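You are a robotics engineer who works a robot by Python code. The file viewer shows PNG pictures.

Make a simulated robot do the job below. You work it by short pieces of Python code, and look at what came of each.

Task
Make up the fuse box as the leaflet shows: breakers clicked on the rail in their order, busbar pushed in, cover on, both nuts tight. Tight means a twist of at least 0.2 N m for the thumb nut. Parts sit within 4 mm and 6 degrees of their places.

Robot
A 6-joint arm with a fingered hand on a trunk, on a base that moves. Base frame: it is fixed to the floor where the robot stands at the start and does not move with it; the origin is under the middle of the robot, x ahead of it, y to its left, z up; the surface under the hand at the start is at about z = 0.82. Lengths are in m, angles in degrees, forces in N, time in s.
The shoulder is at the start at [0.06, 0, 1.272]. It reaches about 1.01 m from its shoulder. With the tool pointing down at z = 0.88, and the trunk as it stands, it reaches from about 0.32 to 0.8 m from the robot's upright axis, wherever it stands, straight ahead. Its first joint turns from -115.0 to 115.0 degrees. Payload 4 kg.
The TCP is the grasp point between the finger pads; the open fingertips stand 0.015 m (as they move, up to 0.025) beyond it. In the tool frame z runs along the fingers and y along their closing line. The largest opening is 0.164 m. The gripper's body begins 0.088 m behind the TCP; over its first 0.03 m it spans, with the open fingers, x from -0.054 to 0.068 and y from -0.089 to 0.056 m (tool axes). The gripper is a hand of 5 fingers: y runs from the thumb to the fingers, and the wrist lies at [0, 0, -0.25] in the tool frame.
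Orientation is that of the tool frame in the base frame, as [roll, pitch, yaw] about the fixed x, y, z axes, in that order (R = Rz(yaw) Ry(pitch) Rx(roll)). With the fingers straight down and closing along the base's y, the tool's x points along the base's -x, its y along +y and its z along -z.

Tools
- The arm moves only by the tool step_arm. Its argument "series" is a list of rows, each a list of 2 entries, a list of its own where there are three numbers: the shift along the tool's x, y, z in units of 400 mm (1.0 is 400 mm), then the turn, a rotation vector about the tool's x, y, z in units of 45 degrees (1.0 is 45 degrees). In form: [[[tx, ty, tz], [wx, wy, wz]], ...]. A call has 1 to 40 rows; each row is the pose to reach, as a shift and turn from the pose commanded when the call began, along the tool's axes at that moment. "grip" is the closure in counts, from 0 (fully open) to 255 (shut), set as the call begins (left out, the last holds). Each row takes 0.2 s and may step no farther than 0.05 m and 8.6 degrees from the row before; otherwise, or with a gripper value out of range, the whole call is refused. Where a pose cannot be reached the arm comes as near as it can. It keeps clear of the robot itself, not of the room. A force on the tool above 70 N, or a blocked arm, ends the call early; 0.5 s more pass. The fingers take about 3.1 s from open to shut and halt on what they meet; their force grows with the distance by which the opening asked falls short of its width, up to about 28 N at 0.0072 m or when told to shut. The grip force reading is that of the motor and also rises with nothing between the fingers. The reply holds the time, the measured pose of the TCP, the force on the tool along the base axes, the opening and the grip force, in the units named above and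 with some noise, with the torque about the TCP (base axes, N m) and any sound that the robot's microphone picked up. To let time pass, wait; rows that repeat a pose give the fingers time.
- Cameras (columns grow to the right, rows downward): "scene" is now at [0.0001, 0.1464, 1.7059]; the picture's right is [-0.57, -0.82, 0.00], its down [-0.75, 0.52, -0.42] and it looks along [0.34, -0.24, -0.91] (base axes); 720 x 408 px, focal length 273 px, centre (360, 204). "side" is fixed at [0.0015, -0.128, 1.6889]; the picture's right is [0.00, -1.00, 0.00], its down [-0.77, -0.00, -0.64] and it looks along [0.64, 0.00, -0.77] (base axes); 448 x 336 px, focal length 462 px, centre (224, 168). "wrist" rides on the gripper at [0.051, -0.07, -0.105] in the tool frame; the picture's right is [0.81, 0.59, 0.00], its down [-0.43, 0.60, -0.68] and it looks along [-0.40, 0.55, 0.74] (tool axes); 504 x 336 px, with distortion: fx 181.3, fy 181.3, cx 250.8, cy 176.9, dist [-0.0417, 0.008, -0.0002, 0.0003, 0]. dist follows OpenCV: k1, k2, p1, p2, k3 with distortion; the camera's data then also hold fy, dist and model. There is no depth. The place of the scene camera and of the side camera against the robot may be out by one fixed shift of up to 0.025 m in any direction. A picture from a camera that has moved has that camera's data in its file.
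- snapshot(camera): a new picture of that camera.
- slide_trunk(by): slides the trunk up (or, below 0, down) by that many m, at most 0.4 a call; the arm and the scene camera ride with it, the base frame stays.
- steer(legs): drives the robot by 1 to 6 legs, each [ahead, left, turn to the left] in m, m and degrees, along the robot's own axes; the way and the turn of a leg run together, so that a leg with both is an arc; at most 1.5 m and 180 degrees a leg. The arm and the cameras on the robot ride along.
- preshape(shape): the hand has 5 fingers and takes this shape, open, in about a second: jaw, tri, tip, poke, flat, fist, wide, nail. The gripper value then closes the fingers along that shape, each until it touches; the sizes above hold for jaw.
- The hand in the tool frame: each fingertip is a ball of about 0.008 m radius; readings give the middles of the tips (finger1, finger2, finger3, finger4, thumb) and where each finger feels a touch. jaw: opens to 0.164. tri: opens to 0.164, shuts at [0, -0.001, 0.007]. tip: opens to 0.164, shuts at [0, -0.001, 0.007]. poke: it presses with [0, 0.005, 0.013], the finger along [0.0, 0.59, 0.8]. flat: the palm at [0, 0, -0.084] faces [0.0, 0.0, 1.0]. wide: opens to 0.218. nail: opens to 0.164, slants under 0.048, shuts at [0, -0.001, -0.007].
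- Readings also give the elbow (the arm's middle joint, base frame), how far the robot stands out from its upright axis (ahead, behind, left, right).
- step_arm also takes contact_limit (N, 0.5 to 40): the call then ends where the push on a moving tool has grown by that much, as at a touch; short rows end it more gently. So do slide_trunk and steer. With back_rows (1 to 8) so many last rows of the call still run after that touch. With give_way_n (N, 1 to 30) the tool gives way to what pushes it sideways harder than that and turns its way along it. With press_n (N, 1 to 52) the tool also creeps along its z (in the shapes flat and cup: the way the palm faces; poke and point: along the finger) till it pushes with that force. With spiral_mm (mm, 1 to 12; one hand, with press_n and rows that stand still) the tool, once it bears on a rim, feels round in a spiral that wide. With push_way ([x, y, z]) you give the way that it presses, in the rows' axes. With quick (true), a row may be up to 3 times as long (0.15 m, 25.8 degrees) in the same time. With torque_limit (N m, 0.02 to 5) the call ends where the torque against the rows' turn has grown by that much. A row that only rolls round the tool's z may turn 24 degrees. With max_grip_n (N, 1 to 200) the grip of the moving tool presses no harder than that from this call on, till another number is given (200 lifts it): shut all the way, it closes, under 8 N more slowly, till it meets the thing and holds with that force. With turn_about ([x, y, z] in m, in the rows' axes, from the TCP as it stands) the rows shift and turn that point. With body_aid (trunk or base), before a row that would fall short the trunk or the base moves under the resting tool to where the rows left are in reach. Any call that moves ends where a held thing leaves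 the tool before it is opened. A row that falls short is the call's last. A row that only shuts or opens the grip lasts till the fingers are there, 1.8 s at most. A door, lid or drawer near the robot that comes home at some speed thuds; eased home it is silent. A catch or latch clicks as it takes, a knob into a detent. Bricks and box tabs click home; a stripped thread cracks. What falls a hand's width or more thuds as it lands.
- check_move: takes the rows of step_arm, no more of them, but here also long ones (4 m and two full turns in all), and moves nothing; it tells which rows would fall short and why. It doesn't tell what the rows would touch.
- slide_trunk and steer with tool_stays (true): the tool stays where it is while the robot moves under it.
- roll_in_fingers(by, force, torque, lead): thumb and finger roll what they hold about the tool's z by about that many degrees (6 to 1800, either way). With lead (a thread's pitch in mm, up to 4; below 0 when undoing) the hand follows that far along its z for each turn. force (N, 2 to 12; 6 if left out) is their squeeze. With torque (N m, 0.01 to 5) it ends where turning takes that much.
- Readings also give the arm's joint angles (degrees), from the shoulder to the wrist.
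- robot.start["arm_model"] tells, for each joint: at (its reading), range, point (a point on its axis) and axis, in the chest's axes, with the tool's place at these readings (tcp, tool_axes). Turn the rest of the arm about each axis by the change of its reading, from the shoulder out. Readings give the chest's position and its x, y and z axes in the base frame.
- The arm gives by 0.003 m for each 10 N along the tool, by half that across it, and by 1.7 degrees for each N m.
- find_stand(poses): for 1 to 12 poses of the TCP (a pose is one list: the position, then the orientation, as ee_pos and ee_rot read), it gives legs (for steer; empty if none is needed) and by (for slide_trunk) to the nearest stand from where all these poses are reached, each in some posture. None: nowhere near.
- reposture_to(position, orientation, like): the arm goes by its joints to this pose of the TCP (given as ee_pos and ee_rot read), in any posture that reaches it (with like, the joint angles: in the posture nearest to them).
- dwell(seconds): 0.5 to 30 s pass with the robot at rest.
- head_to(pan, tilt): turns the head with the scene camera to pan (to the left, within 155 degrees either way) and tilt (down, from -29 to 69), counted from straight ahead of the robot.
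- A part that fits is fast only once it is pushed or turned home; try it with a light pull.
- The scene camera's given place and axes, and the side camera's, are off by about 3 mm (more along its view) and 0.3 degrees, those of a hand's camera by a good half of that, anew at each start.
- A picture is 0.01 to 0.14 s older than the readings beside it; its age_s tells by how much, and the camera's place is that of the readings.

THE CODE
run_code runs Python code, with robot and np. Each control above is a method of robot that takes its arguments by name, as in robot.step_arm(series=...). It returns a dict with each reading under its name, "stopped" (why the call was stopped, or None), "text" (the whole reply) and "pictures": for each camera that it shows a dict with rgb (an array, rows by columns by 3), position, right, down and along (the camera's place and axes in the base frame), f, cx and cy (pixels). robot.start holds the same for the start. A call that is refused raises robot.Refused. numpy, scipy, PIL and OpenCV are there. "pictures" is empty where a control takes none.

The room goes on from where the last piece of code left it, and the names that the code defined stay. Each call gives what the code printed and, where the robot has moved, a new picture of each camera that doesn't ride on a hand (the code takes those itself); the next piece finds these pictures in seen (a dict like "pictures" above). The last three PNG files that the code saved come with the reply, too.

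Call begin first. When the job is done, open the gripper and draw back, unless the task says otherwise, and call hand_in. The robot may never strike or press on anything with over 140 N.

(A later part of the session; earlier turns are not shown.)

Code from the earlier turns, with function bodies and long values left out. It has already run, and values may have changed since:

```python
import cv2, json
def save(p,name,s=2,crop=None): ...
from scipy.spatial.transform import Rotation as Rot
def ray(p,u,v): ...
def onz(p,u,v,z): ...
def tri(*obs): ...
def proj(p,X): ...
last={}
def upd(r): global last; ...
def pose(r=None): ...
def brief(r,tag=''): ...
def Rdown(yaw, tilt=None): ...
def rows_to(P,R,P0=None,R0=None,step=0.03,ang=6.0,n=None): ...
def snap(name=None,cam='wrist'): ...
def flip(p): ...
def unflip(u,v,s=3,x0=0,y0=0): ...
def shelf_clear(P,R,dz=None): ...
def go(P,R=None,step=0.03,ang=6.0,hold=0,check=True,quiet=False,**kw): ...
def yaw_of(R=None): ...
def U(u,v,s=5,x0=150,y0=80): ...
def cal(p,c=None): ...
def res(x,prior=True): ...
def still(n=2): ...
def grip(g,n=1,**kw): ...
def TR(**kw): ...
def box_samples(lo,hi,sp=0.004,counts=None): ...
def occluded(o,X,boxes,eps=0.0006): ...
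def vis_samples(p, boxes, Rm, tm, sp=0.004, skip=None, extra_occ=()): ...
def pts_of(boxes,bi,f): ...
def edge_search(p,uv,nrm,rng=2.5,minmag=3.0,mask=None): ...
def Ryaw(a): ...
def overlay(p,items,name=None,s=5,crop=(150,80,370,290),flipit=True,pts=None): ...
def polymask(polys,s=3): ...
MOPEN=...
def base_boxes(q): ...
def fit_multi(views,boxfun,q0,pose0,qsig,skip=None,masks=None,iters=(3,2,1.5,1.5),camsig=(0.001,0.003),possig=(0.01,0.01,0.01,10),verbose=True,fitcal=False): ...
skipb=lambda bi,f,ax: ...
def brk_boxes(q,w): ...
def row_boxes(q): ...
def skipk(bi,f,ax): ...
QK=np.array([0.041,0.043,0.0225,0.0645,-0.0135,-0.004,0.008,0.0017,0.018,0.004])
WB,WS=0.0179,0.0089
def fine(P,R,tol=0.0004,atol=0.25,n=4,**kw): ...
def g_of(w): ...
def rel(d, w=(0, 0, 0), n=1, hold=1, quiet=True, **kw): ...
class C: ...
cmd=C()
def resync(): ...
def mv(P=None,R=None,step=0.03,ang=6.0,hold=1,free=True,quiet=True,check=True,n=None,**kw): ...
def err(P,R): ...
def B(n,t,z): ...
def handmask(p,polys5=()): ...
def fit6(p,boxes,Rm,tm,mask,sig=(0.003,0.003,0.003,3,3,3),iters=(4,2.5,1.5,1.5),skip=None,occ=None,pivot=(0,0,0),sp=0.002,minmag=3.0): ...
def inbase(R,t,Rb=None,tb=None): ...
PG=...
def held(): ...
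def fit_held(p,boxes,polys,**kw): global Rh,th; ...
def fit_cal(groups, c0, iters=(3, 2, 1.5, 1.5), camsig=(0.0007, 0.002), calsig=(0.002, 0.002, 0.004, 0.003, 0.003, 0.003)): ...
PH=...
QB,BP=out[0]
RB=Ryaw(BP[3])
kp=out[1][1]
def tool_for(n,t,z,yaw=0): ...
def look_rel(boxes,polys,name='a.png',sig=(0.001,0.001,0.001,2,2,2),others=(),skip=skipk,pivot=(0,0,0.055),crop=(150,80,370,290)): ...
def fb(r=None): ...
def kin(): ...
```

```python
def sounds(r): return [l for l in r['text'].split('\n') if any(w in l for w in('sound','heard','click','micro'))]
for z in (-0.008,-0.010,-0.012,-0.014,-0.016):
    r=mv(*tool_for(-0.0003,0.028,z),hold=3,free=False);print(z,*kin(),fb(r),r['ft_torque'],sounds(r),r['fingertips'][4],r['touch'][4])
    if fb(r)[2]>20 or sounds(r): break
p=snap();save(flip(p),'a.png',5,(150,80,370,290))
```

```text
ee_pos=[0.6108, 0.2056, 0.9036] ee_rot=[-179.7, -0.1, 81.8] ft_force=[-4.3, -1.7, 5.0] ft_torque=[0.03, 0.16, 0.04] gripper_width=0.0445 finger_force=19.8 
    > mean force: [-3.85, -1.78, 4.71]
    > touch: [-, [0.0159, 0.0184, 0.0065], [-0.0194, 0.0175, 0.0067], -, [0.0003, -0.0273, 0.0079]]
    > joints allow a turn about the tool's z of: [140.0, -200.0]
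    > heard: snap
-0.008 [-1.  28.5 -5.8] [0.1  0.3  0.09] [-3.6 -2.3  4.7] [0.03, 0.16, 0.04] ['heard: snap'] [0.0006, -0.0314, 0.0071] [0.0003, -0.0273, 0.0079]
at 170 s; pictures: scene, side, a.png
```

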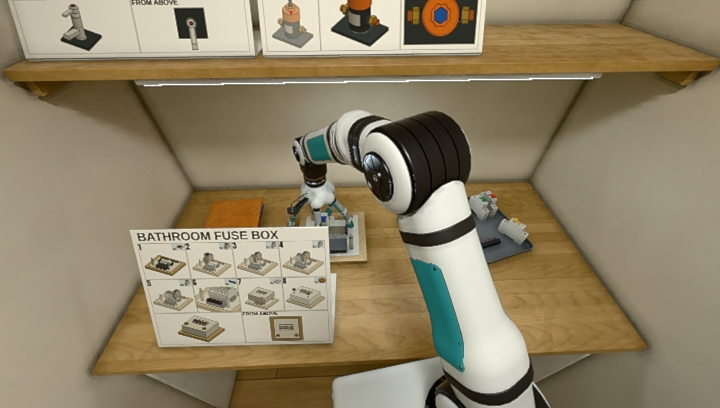

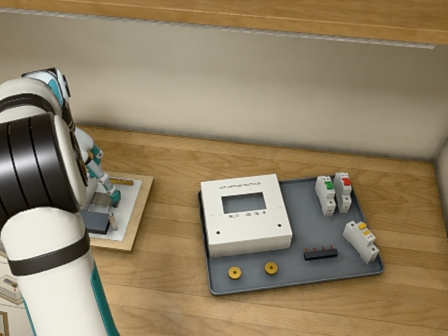

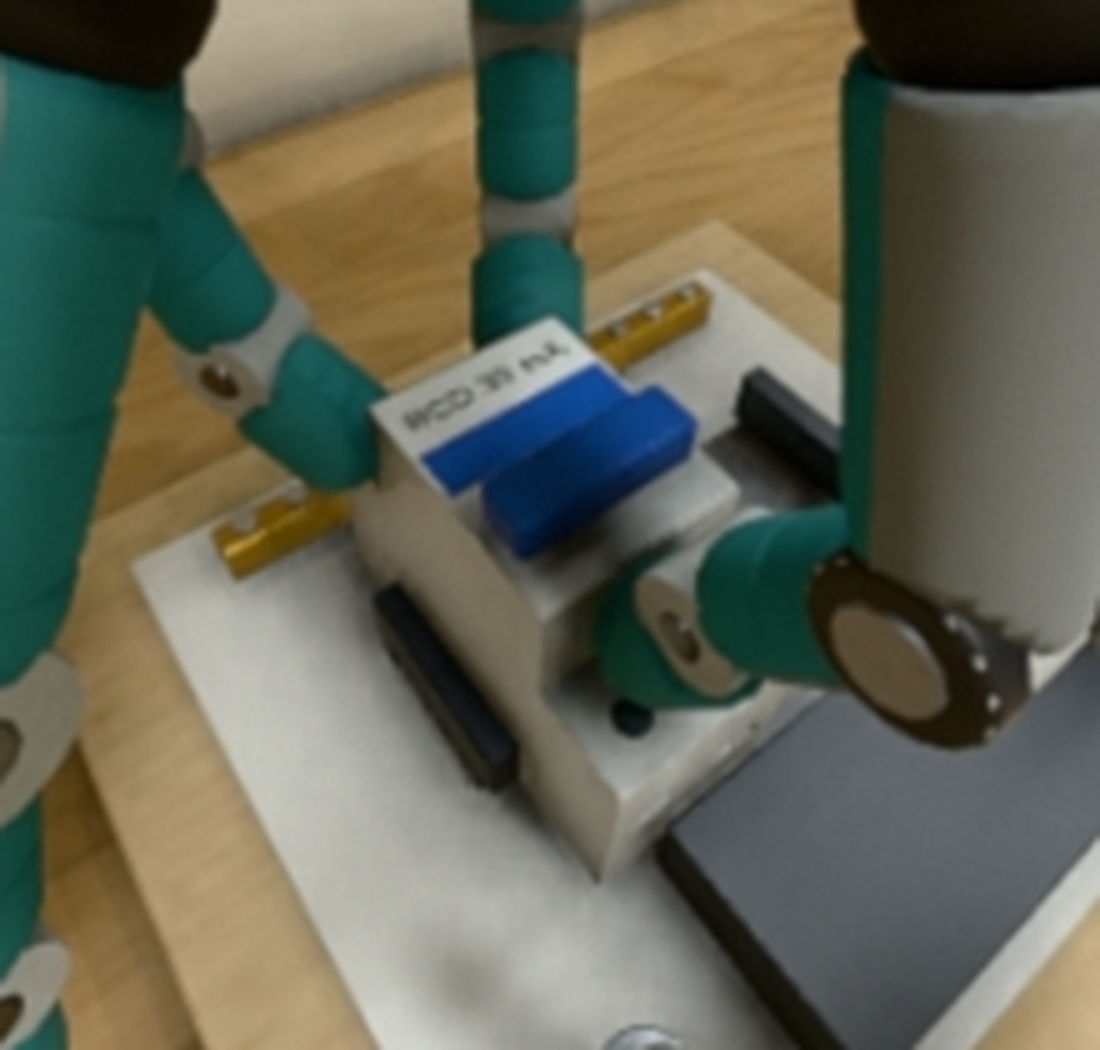

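```python
for z in (-0.005,-0.003,-0.0015):
    r=mv(*tool_for(-0.0018,0.0275,z),hold=3,free=False);print(z,*kin(),fb(r),sounds(r))
    if fb(r)[2]<-5: break
r=mv(*tool_for(-0.0018,0.0275,-0.0045),hold=2,free=False)
r=grip(153,2);brief(r);print(r['fingertips'])
mv(cmd.P+[0,0,0.045],step=0.01,quiet=False)
r=upd(robot.preshape(shape='jaw'))
mv(B(0,-0.01,0.105),Rdown(-62),hold=3);p=snap('v1')
def placed(t): return RB,B(0,t,-0.004)
Rb,tb,nb=fit6(p,base_boxes(QB),RB,BP[:3],MOPEN,sig=(.001,.001,.001,.2,.2,.3),skip=skipb,occ=[(brk_boxes(QK,WB),*placed(0.0275))],iters=(2.5,1.5,1.5))
R2,t2,n=fit6(p,brk_boxes(QK,WB),Rb,tb+Rb.apply([0,0.0275,-0.004]),MOPEN,sig=(.002,.002,.001,1,1,1),skip=skipk)
print(inbase(Rb,tb),inbase(R2,t2,Rb,tb))
overlay(cal(p),[(brk_boxes(QK,WB),R2,t2,(255,0,255)),(base_boxes(QB),Rb,tb,(255,0,0))],'a.png')
```

```text
-0.005 [-2.5 27.2 -5.4] [ 0.1  -0.   -0.01] [ 1.6 -1.2 -1.3] []
-0.003 [-2.8 27.1 -5.1] [ 0.1  -0.1  -0.01] [ 3.4 -1.  -4.3] []
-0.0015 [-2.9 28.5 -3.9] [-0.   -0.   -0.01] [ 3.6  0.7 -7.8] []
 ee_pos=[0.6085, 0.2063, 0.905] ee_rot=[180.0, 0.0, 81.7] ft_force=[-0.3, -0.8, 0.4] ft_torque=[0.02, 0.02, 0.04] gripper_width=0.0658 finger_force=0.1 
    > mean force: [0.46, -0.34, -0.31]
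    > joints allow a turn about the tool's z of: [140.0, -200.0]
[[0.1104, -0.0343, -0.008], [0.024, 0.0334, 0.0076], [-0.0237, 0.0327, 0.0065], [-0.1122, -0.0367, -0.0106], [-0.0003, -0.0406, 0.0079]]
 ee_pos=[0.6072, 0.2061, 0.9502] ee_rot=[180.0, -0.1, 81.7] ft_force=[-0.2, -0.1, 0.2] ft_torque=[-0.02, 0.02, 0.0] gripper_width=0.0658 finger_force=0.2 
    > joints allow a turn about the tool's z of: [140.0, -200.0]
(array([-0.1,  0.4, -0.3]), array([ 0.03, -0.05,  0.28])) (array([ 0.3, 27.3, -5. ]), array([ 0.13, -0.11,  0.37]))
at 180 s; pictures: scene, side, a.png
```

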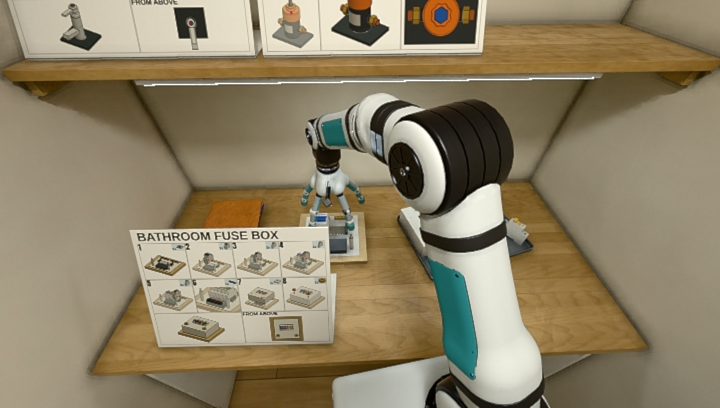

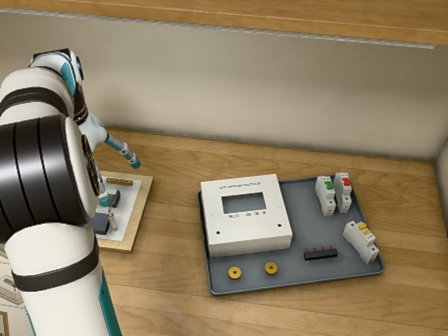

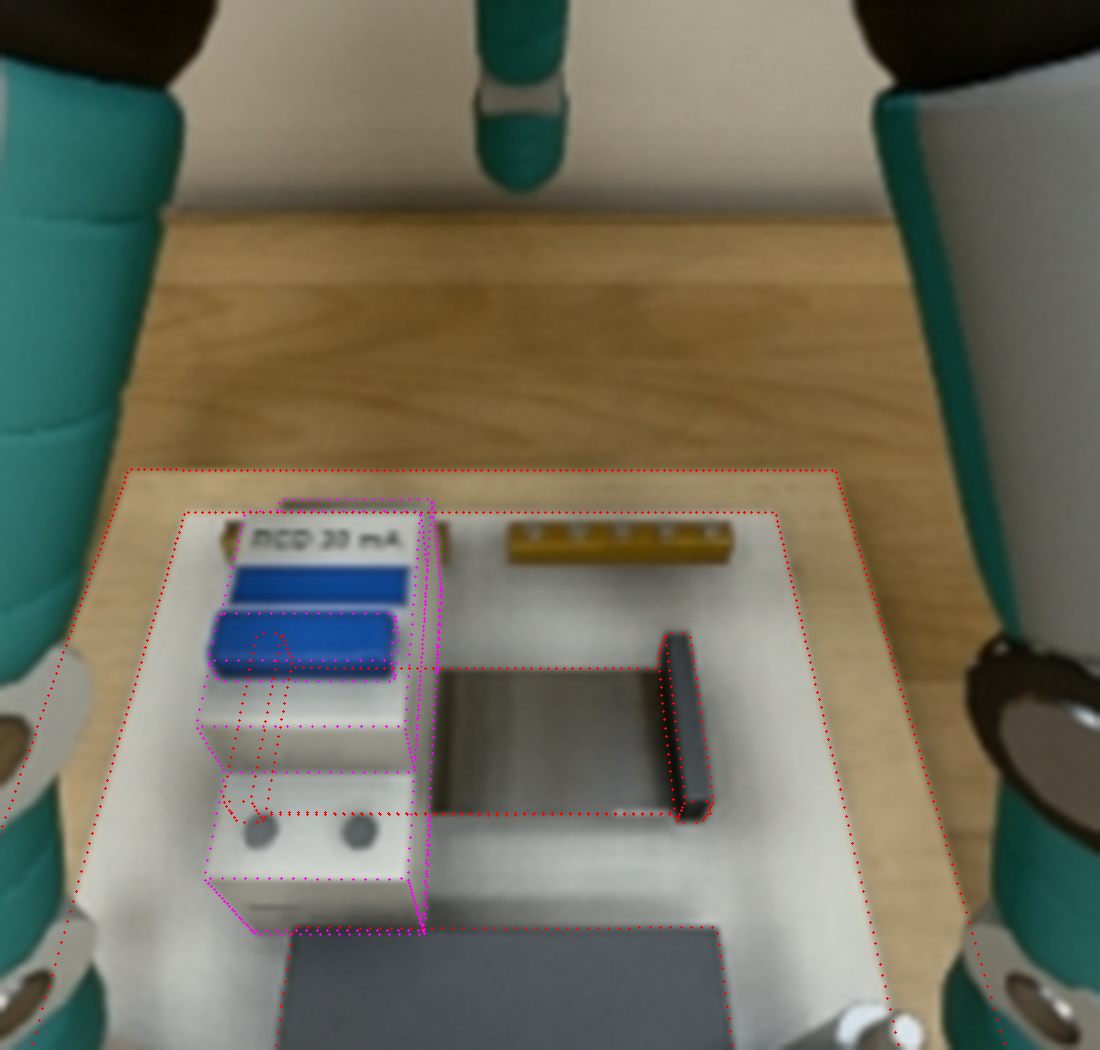

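```python
upd(robot.preshape(shape='tri'));grip(160,2)
def to_tray():
    mv(B(-0.03,-0.02,0.13),Rdown(-90),step=0.025);mv((0.54,-0.05,0.975),step=0.03)
to_tray()
cr=kp[:3]+Ryaw(kp[3]).apply([0,-0.0999,0]);ar=kp[3]
def pinch_pose(c,a,z,du=0,dv=-0.0097):
    P=c+Ryaw(a).apply([du,dv,0]);P[2]=z;return P,Rdown(a-108)
Pg,Rg=pinch_pose(cr,ar,0.887)
print(Pg,shelf_clear(Pg+[0,0,0.06],Rg))
mv((0.56,-0.33,0.96),Rg);mv(Pg+[0,0,0.06],Rg);mv(Pg+[0,0,0.035],Rg,step=0.01,hold=3);print(err(Pg+[0,0,0.035],Rg))
p=snap('r1')
R2,t2,n=fit6(p,brk_boxes(QK,WS),Ryaw(ar),cr,handmask(p,PH),sig=(.002,.002,.0005,.3,.3,2),skip=skipk);print(n,inbase(R2,t2,Ryaw(ar),cr))
overlay(cal(p),[(brk_boxes(QK,WS),R2,t2,(255,0,255))],'a.png')
```

```text
[ 0.6207 -0.3918  0.887 ] 0.022
(array([0.2, 0.7, 1.1]), array([-0.12, -0.08,  0.06]))
217 (array([ 1.6,  1.8, -0.1]), array([-0.2 , -0.01, -1.18]))
at 193 s; pictures: scene, side, a.png
```

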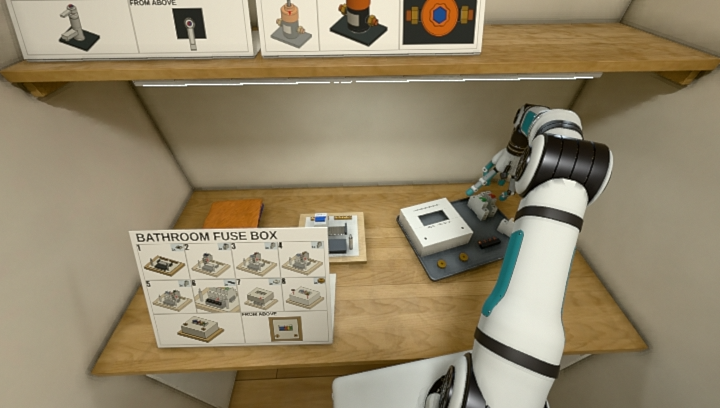

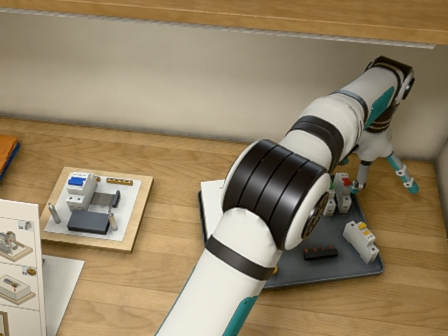

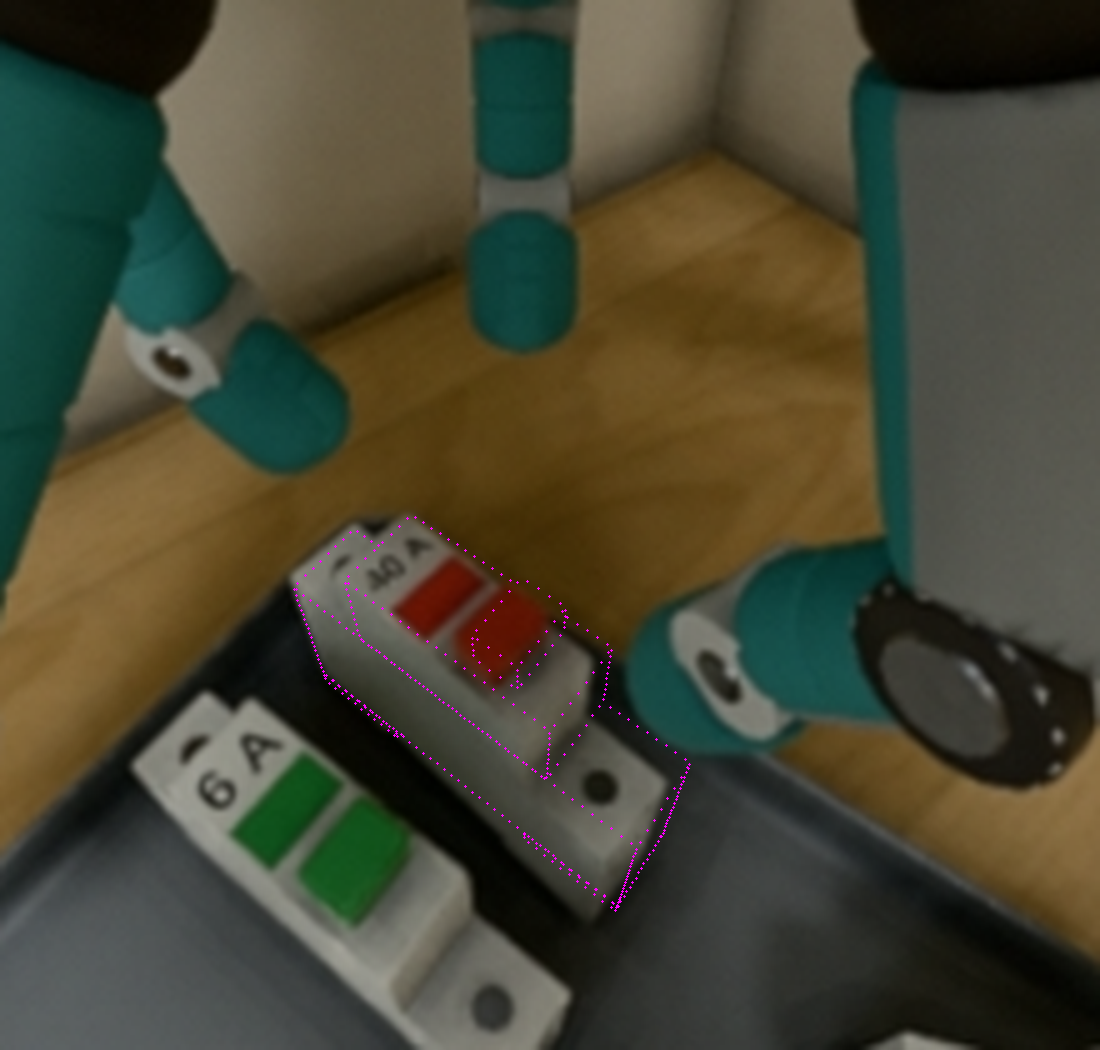

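```python
def edge_score(p,boxes,R,t,mask,skip=None,samples=None):
    c=cal(p)
    if 'grad' not in p:
        im=cv2.GaussianBlur(p['rgb'].astype(np.float32),(0,0),0.8)
        p['grad']=(cv2.Sobel(im,cv2.CV_32F,1,0)/8,cv2.Sobel(im,cv2.CV_32F,0,1)/8)
    if samples is None:
        bi,f,ax=vis_samples(c,boxes,R,t,sp=0.003,skip=skip);samples=(pts_of(boxes,bi,f),ax)
    X,ax=samples
    uv=proj(c,R.apply(X)+t);d=proj(c,R.apply(X+np.eye(3)[ax]*0.001)+t)-uv;d/=np.linalg.norm(d,axis=1)[:,None]
    ii=np.clip(np.round(uv).astype(int),0,[503,335]);gx,gy=[g[ii[:,1],ii[:,0]] for g in p['grad']]
    m=np.linalg.norm(-gx*d[:,1:2]+gy*d[:,0:1],axis=1)/1.73
    ok=~mask[ii[:,1],ii[:,0]]
    return np.minimum(m,12)[ok].mean(),samples
def search_planar(p,boxes,R,t,mask,rng=0.006,arng=8,skip=None,st=0.001,ast=1.5):
    _,S=edge_score(p,boxes,R,t,mask,skip);best=(-1,)
    for a in np.arange(-arng,arng+1e-6,ast):
        R2=Ryaw(a)*R
        for dx in np.arange(-rng,rng+1e-9,st):
            for dy in np.arange(-rng,rng+1e-9,st):
                s,_=edge_score(p,boxes,R2,t+[dx,dy,0],mask,samples=S)
                if s>best[0]: best=(s,R2,t+[dx,dy,0])
    return best[1:]
def locate(p,boxes,R,t,mask,name='a.png',skip=skipk,**kw):
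    R1,t1=search_planar(p,boxes,R,t,mask,skip=skip,**kw)
    R2,t2,n=fit6(p,boxes,R1,t1,mask,sig=(.002,.002,.0004,.1,.1,2),skip=skip,iters=(2,1.5,1.5))
    if name: overlay(cal(p),[(boxes,R2,t2,(255,0,255))],name)
    a=R2.as_euler('xyz',degrees=True)[2];print('located',t2,round(a,2),n);return t2,a
cr,ar=locate(p,brk_boxes(QK,WS),Ryaw(ar),cr,handmask(p,PH))
```

```text
located [ 0.6225 -0.378   0.8235] 2.44 296
at 193 s; pictures: a.png
```

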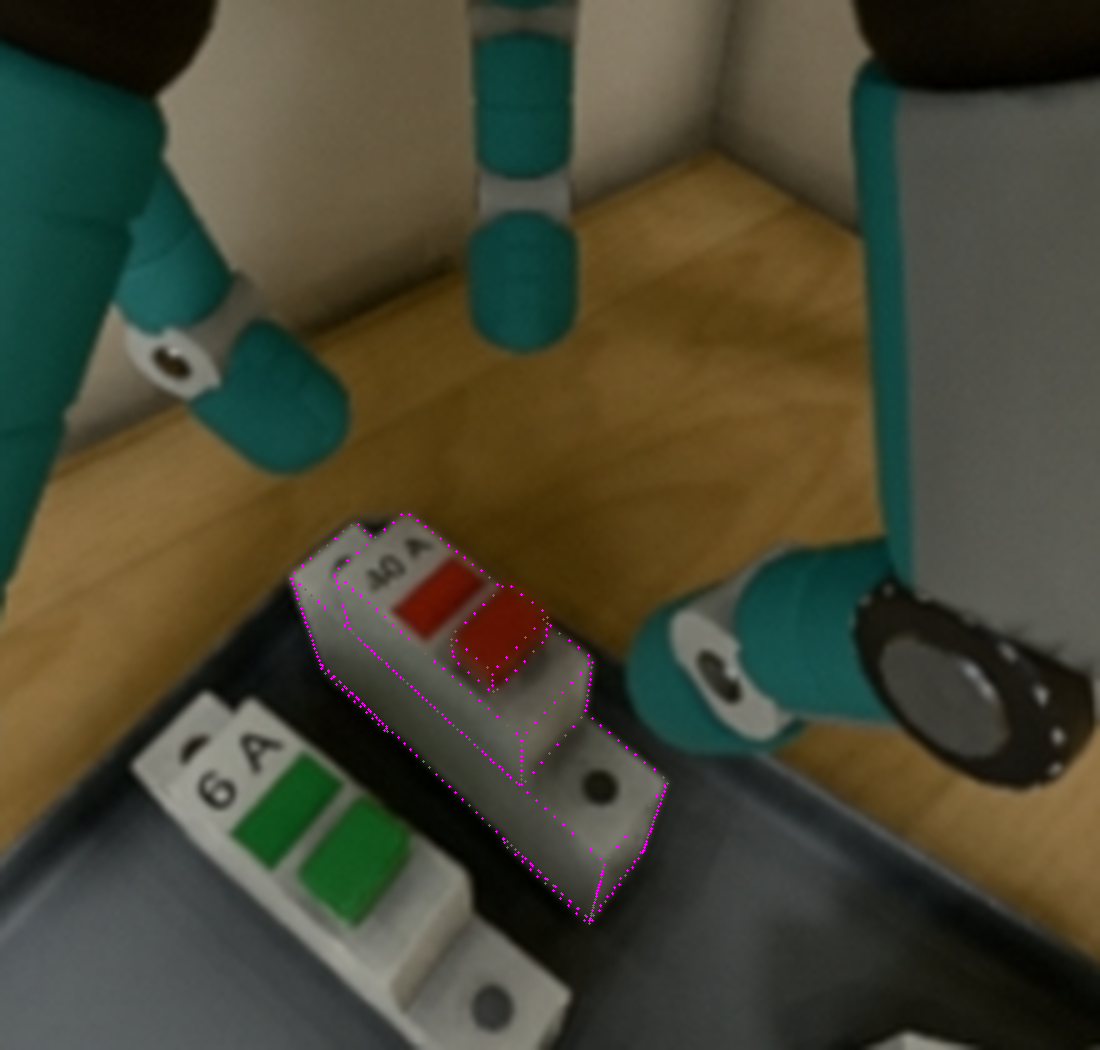

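```python
def settle(P,R,tol=0.0008,n=8,axes=(1,1,1)):
    # nudge until the measured pose is near P
    for i in range(n):
        e=(pose()[0]-P)
        if np.linalg.norm(e*np.array(axes))<tol: break
        mv(P-0.3*e,R,hold=2,free=False)
    print('settled',*err(P,R),i)
Pg,Rg=pinch_pose(cr,ar,0.887)
mv(Pg+[0,0,0.03],Rg,step=0.01);mv(Pg,Rg,step=0.005,contact_limit=3);settle(Pg,Rg)
p=snap('r2');c2,a2=locate(p,brk_boxes(QK,WS),Ryaw(ar),cr,handmask(p,PH),rng=0.003,arng=3)
def tips_in(R,t,r=None):
    r=r or last;P,Rt=pose(r);return np.round(R.inv().apply(P+Rt.apply(np.array(r['fingertips']))-t)*1000,1)
print(tips_in(Ryaw(a2),c2))
```

```text
settled [-0.9 -0.1 -0.3] [ 0.03  0.1  -0.04] 7
located [ 0.6228 -0.378   0.8233] 2.48 242
[[  -1.3  109.1   74.1]
 [  36.1    0.9   56.3]
 [  20.8  -41.5   56.4]
 [ -71.1 -105.9   74.3]
 [ -36.7    2.1   57.2]]
at 201 s; pictures: scene, side, a.png
```

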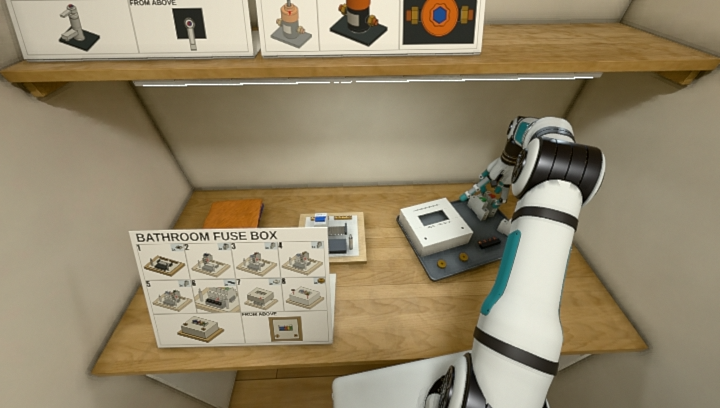

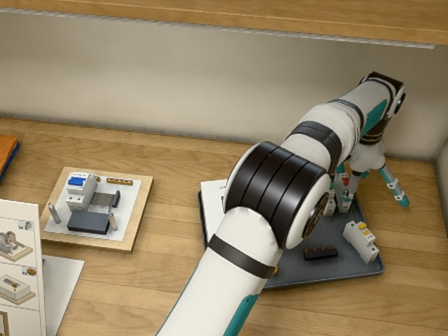

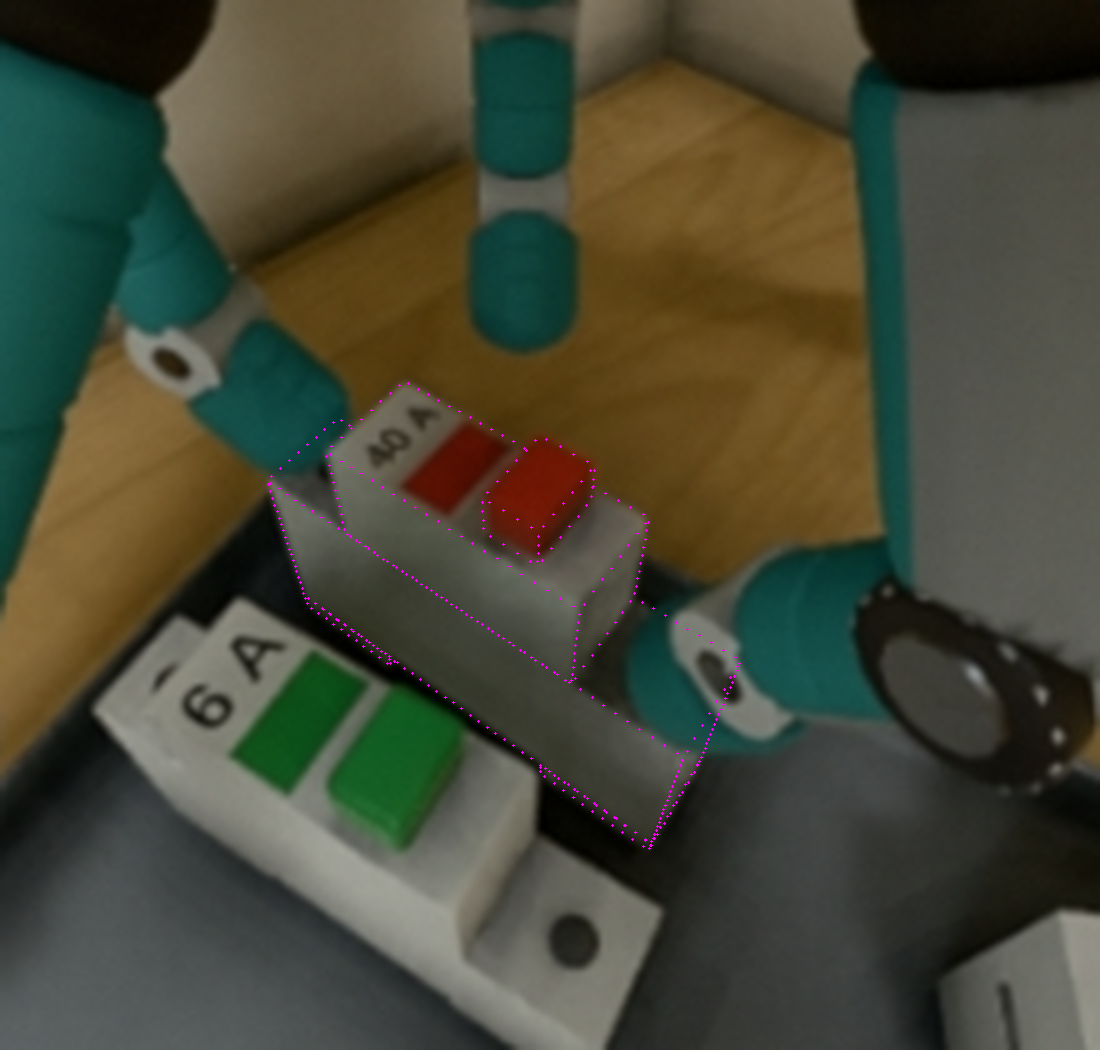

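```python
r=grip(g_of(0.040),4,max_grip_n=12);brief(r);print(tips_in(Ryaw(a2),c2))
p=snap('r3');overlay(cal(p),[(brk_boxes(QK,WS),Ryaw(a2),c2,(255,0,255))],'a.png')
```

```text
ee_pos=[0.6219, -0.3879, 0.8867] ee_rot=[-179.9, 0.0, 74.4] ft_force=[-0.1, -0.9, 0.1] ft_torque=[0.0, -0.02, -0.03] gripper_width=0.0429 finger_force=12.2 
    > mean force: [0.1, -0.14, 0.02]
    > touch: [-, [0.0161, 0.0209, 0.006], -, -, [0.0013, -0.0216, 0.0068]]
    > joints allow a turn about the tool's z of: [190.0, -150.0]
[[ -1.4  95.3  63.1]
 [ 28.5  -1.6  56.3]
 [  9.3 -24.9  61.3]
 [-58.3 -87.6  59.5]
 [-26.9  -1.6  58.3]]
at 203 s; pictures: scene, side, a.png
```

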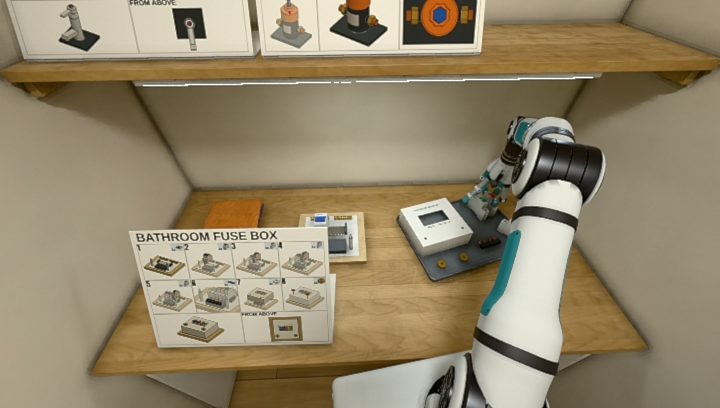

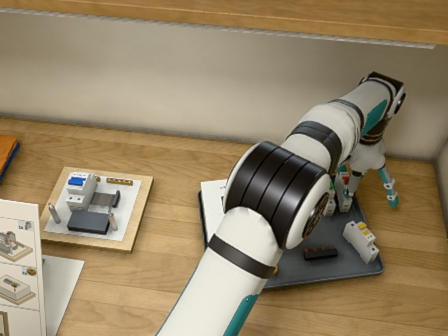

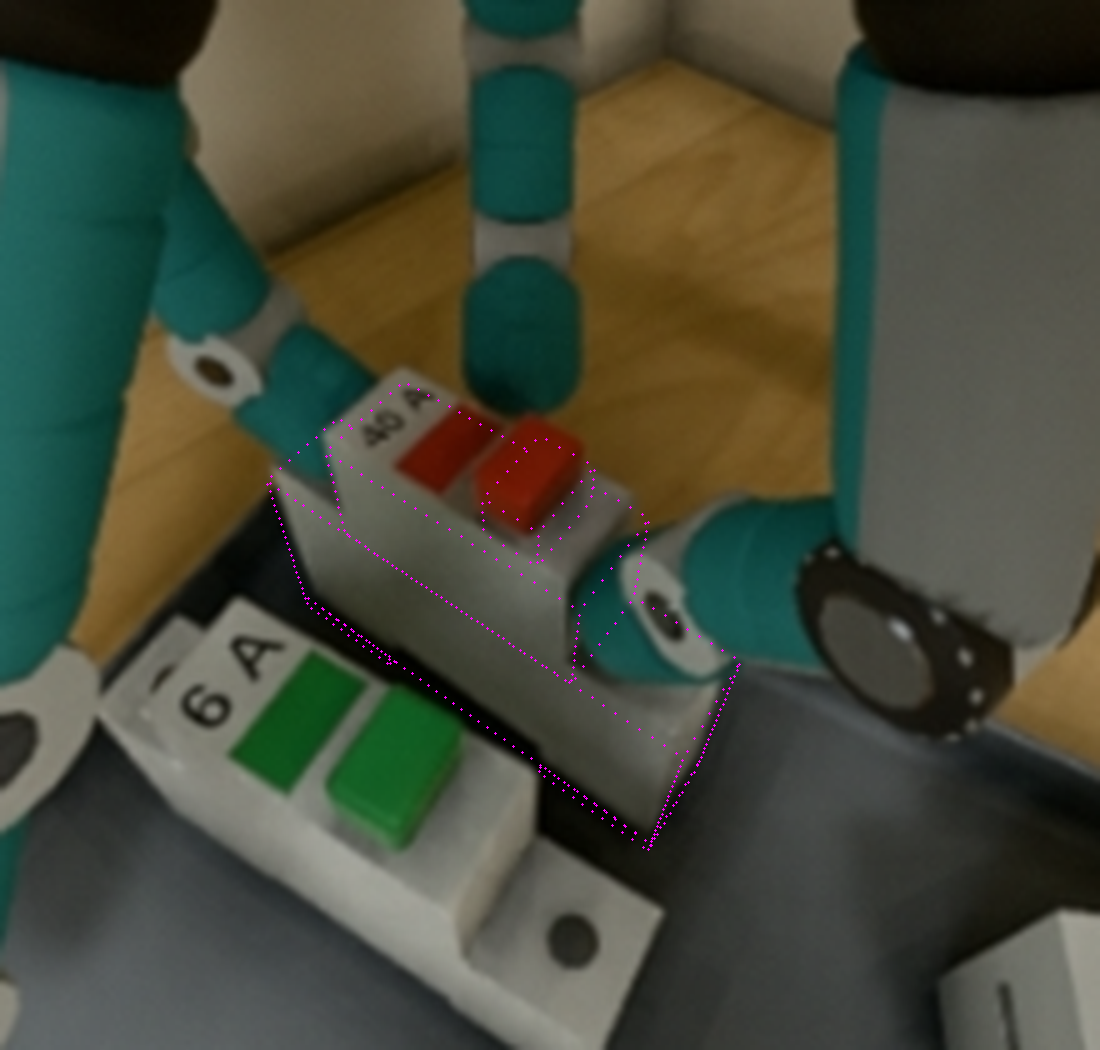

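```python
r=mv(cmd.P+[0,0,0.012],step=0.004,quiet=False,hold=3)
r=mv(cmd.P+[0,0,0.045],step=0.01,quiet=False,hold=3)
PP=[[(575,600),(625,545),(720,490),(835,490),(840,50),(1300,0),(1400,700),(1030,740),(950,750),(830,690),(660,690),(590,660)],
    [(-200,0),(190,60),(185,170),(275,280),(385,375),(330,430),(330,480),(235,420),(165,350),(140,300),(95,640),(100,760),(40,830),(70,1050),(-300,1300)],[(460,0),(585,0),(585,400),(465,400)]]
Rh=Rdown(-108).inv();th=Rh.apply([0.001,0.0083,-0.0627])
def fit_held2(p,boxes,polys,name='a.png',skip=skipk,pivot=(0,0,0.055),sig=(.002,.002,.001,3,3,3),starts=((0,0,0),(3,0,0),(-3,0,0),(0,2,0),(0,-2,0))):
    global Rh,th
    P,R=p['ee'];m=handmask(p,polys);best=(-1,);pv=np.array(pivot)
    for w in starts:
        R1=R*Rh*Rot.from_rotvec(w,degrees=True);t1=P+R.apply(th)+(R*Rh).apply(pv)-R1.apply(pv)
        R2,t2,n=fit6(p,boxes,R1,t1,m,pivot=pivot,skip=skip,sig=sig)
        s,_=edge_score(p,boxes,R2,t2,m,skip)
        if s>best[0]: best=(s,R2,t2)
    s,R2,t2=best;Rh=R.inv()*R2;th=R.inv().apply(t2-P)
    print('score',round(s,2),'th',np.round(th*1000,1),'world euler',np.round(R2.as_euler('xyz',degrees=True),2))
    if name: overlay(cal(p),[(boxes,R2,t2,(255,0,255))],name)
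    return R2,t2
print(th)
p=snap('r4');R2,t2=fit_held2(p,brk_boxes(QK,WS),PP);print(tips_in(R2,t2))
```

```text
ee_pos=[0.6231, -0.3875, 0.8992] ee_rot=[-179.9, 0.0, 74.4] ft_force=[-0.9, -0.5, -0.9] ft_torque=[-0.02, -0.03, -0.01] gripper_width=0.0429 finger_force=10.6 
    > mean force: [-0.06, 0.01, -1.01]
    > touch: [-, [0.0158, 0.0203, 0.0064], -, -, [0.0029, -0.0229, 0.0066]]
    > joints allow a turn about the tool's z of: [190.0, -150.0]
 ee_pos=[0.6221, -0.3874, 0.9452] ee_rot=[-179.9, 0.0, 74.4] ft_force=[0.8, 0.0, -1.0] ft_torque=[0.01, 0.01, -0.01] gripper_width=0.0412 finger_force=6.0 
    > mean force: [0.03, 0.19, -0.82]
    > touch: [-, [0.0163, 0.0198, 0.0069], -, -, [0.0023, -0.0233, 0.0073]]
    > joints allow a turn about the tool's z of: [190.0, -150.0]
[ 0.0082 -0.0016  0.0627]
score 9.18 th [ 9.3 -1.8 64.5] world euler [0.18 0.23 2.98]
[[  1.   95.3  64.5]
 [ 28.6  -0.5  57.6]
 [ 11.2 -27.2  59.2]
 [-58.8 -85.8  60.8]
 [-29.2  -0.1  57.3]]
at 207 s; pictures: scene, side, a.png
```

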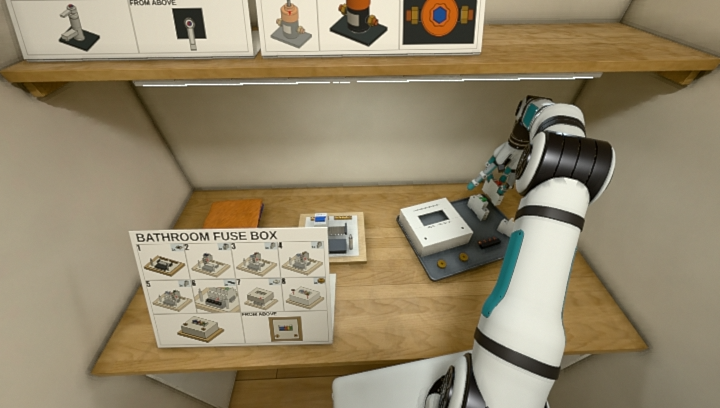

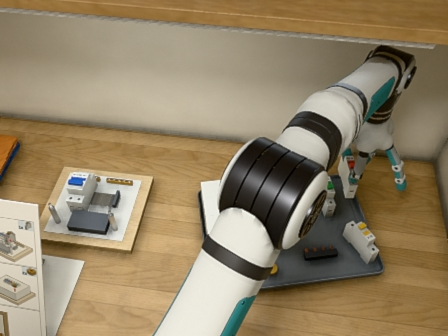

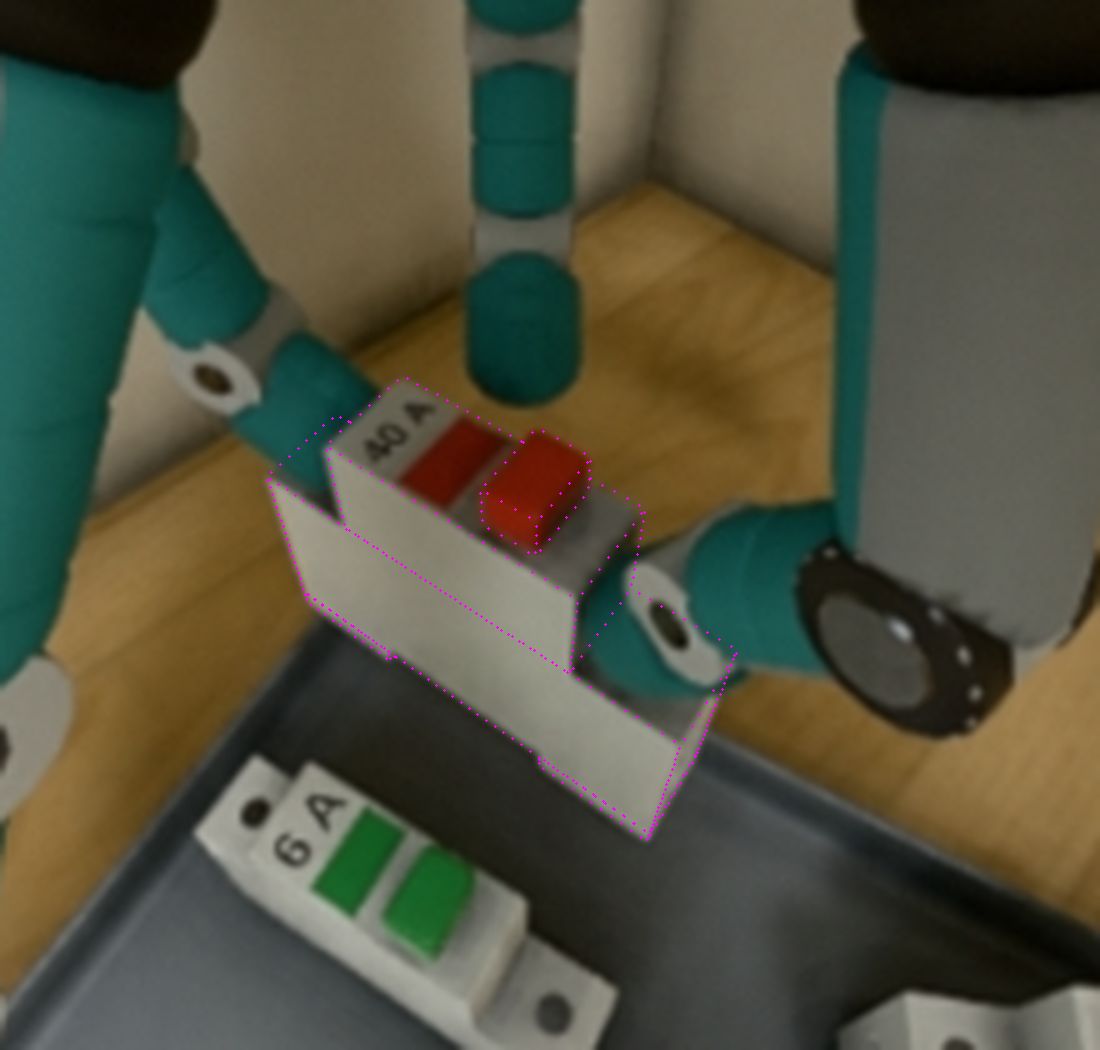

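```python
r=mv(Pg+[0,0,0.006],step=0.008,quiet=False)
r=grip(g_of(0.033),4,max_grip_n=13);brief(r);print(tips_in(*held()))
r=upd(robot.dwell(seconds=3));brief(r);print(tips_in(*held()))
r=mv(Pg+[0,0,0.055],step=0.008,quiet=False,hold=3)
p=snap('r5');R2,t2=fit_held2(p,brk_boxes(QK,WS),PP);print(tips_in(R2,t2))
```

```text
ee_pos=[0.6226, -0.3878, 0.893] ee_rot=[-179.9, 0.0, 74.4] ft_force=[0.2, -0.1, -1.1] ft_torque=[0.0, 0.03, -0.03] gripper_width=0.0416 finger_force=6.1 
    > touch: [-, [0.0165, 0.0191, 0.0069], -, -, [0.0021, -0.0229, 0.0077]]
    > joints allow a turn about the tool's z of: [190.0, -150.0]
 ee_pos=[0.6226, -0.3878, 0.8931] ee_rot=[-179.9, 0.0, 74.4] ft_force=[-0.1, -0.1, -1.6] ft_torque=[-0.02, -0.01, -0.04] gripper_width=0.0397 finger_force=13.2 
    > mean force: [0.04, 0.06, -0.92]
    > touch: [-, [0.0146, 0.022, 0.0068], -, -, [0.0021, -0.0226, 0.006]]
    > joints allow a turn about the tool's z of: [190.0, -150.0]
[[ -0.3  83.9  59.8]
 [ 28.3  -1.9  57.3]
 [  7.7 -21.9  62.1]
 [-57.6 -84.   59.4]
 [-26.9  -0.9  58.2]]
 ee_pos=[0.6226, -0.3878, 0.893] ee_rot=[-179.9, 0.0, 74.4] ft_force=[0.5, -0.7, -2.4] ft_torque=[-0.01, 0.0, 0.03] gripper_width=0.0392 finger_force=13.0 
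    > mean force: [0.13, 0.07, -0.96]
    > touch: [-, [0.016, 0.0209, 0.0067], -, -, [0.0026, -0.0219, 0.0064]]
[[ -0.3  83.9  59.8]
 [ 28.3  -1.9  57.3]
 [  7.7 -21.9  62.1]
 [-57.6 -84.   59.4]
 [-26.9  -0.9  58.2]]
 ee_pos=[0.6228, -0.3872, 0.9414] ee_rot=[-179.9, 0.0, 74.4] ft_force=[0.2, 0.3, -0.8] ft_torque=[0.0, -0.01, 0.01] gripper_width=0.0392 finger_force=13.0 
    > mean force: [-0.18, 0.19, -0.43]
    > touch: [-, [0.0167, 0.021, 0.0069], -, -, [0.0021, -0.0218, 0.0061]]
    > joints allow a turn about the tool's z of: [190.0, -150.0]
score 8.96 th [ 6.4 -0.7 63.4] world euler [-0.32  1.28  2.7 ]
[[ -1.9  86.4  59.4]
 [ 27.1   0.8  56.8]
 [  6.5 -19.3  61. ]
 [-58.4 -81.7  56.5]
 [-28.1   1.6  56.6]]
at 215 s; pictures: scene, side, a.png
```

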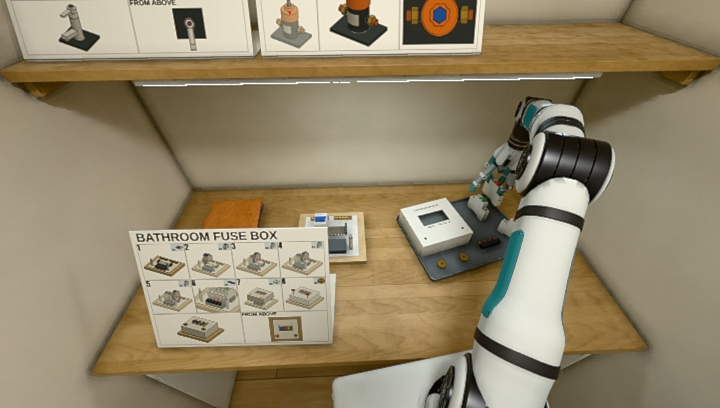

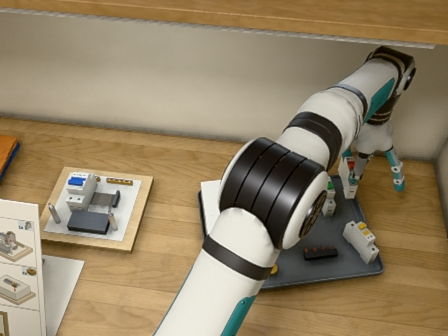

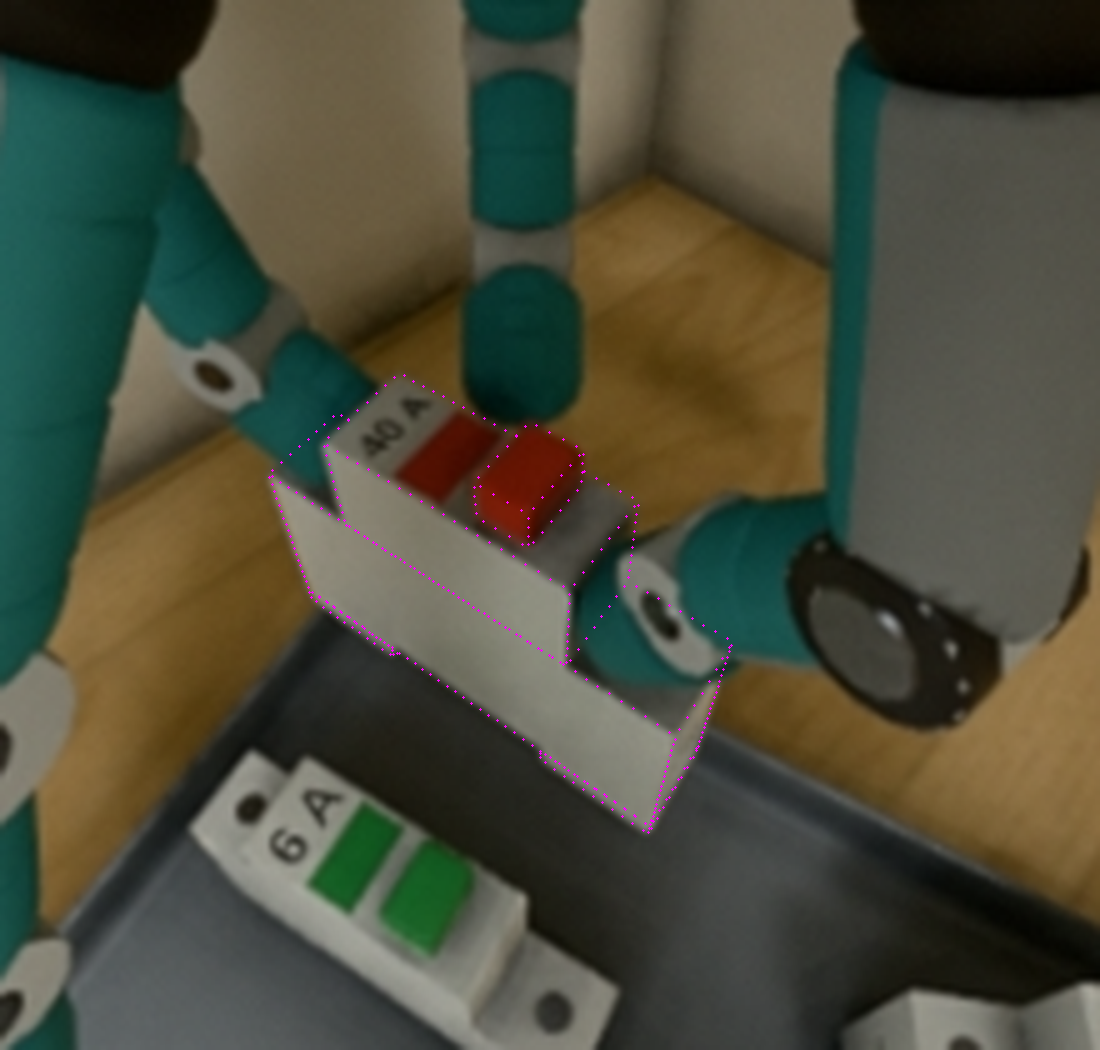

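```python
def carry_to_rail(t,z=0.06):
    mv((0.56,-0.34,0.962),step=0.02)
    P,R=tool_for(0,t,z)
    mv((0.555,-0.05,0.968),R,step=0.025)
    mv(tool_for(-0.005,t-0.08,z)[0],R,step=0.025);mv(P,R,step=0.02)
def rail_boxes(ts):
    o=[]
    for t,w in ts: o+=[(np.array(l)+[0,t,-0.005],np.array(h)+[0,t,-0.005]) for l,h in brk_boxes(QK,w)]
    return o
ON=[(0.0273,WB)]
def look_rel(boxes,polys,name='a.png',sig=(0.001,0.001,0.001,2,2,2),skip=skipk,pivot=(0,0,0.055),crop=(150,80,370,290),keep=False):
    global Rh,th
    p=snap();P,R=p['ee'];m=handmask(p,polys);allb=base_boxes(QB)+rail_boxes(ON)
    sk=lambda bi,f,ax: skipb(bi,f,ax) if bi<6 else skipk(bi-6,f,ax)
    Rb,tb,nb=fit6(p,allb,RB,BP[:3],m,sig=(.001,.001,.001,.2,.2,.3),skip=sk,occ=[(boxes,R*Rh,P+R.apply(th))],iters=(2.5,1.5,1.5))
    R2,t2,n=fit6(p,boxes,R*Rh,P+R.apply(th),m,sig=sig,pivot=pivot,skip=skip,occ=[(allb,Rb,tb)],iters=(3,2,1.5))
    print('kin',*inbase(R*Rh,P+R.apply(th)),'| vis rel',*inbase(R2,t2,Rb,tb),'| base',*inbase(Rb,tb),n,nb)
    if name: overlay(cal(p),[(boxes,R2,t2,(255,0,255)),(allb,Rb,tb,(255,0,0))],name,crop=crop)
    if keep: Rh=R.inv()*R2;th=R.inv().apply(t2-P)
    return p,R2,t2,Rb,tb
SB=brk_boxes(QK,WS)
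carry_to_rail(-0.012)
p=snap('r6');R2,t2=fit_held2(p,SB,PP,'b.png')
mv(*tool_for(0,-0.008,0.03),step=0.006,contact_limit=3,hold=2);o=look_rel(SB,PP)
```

```text
score 7.95 th [ 7.6  0.8 64.3] world euler [-0.65 -1.16 -7.89]
kin [-1.2 -7.9 30.1] [-0.26 -0.03 -0.19] | vis rel [ 0.2 -7.1 30.6] [ 0.5   0.2  -0.32] | base [-1.7  1.8  0.3] [0.24 0.04 0.27] 204 790
at 226 s; pictures: scene, side, b.png, a.png
```

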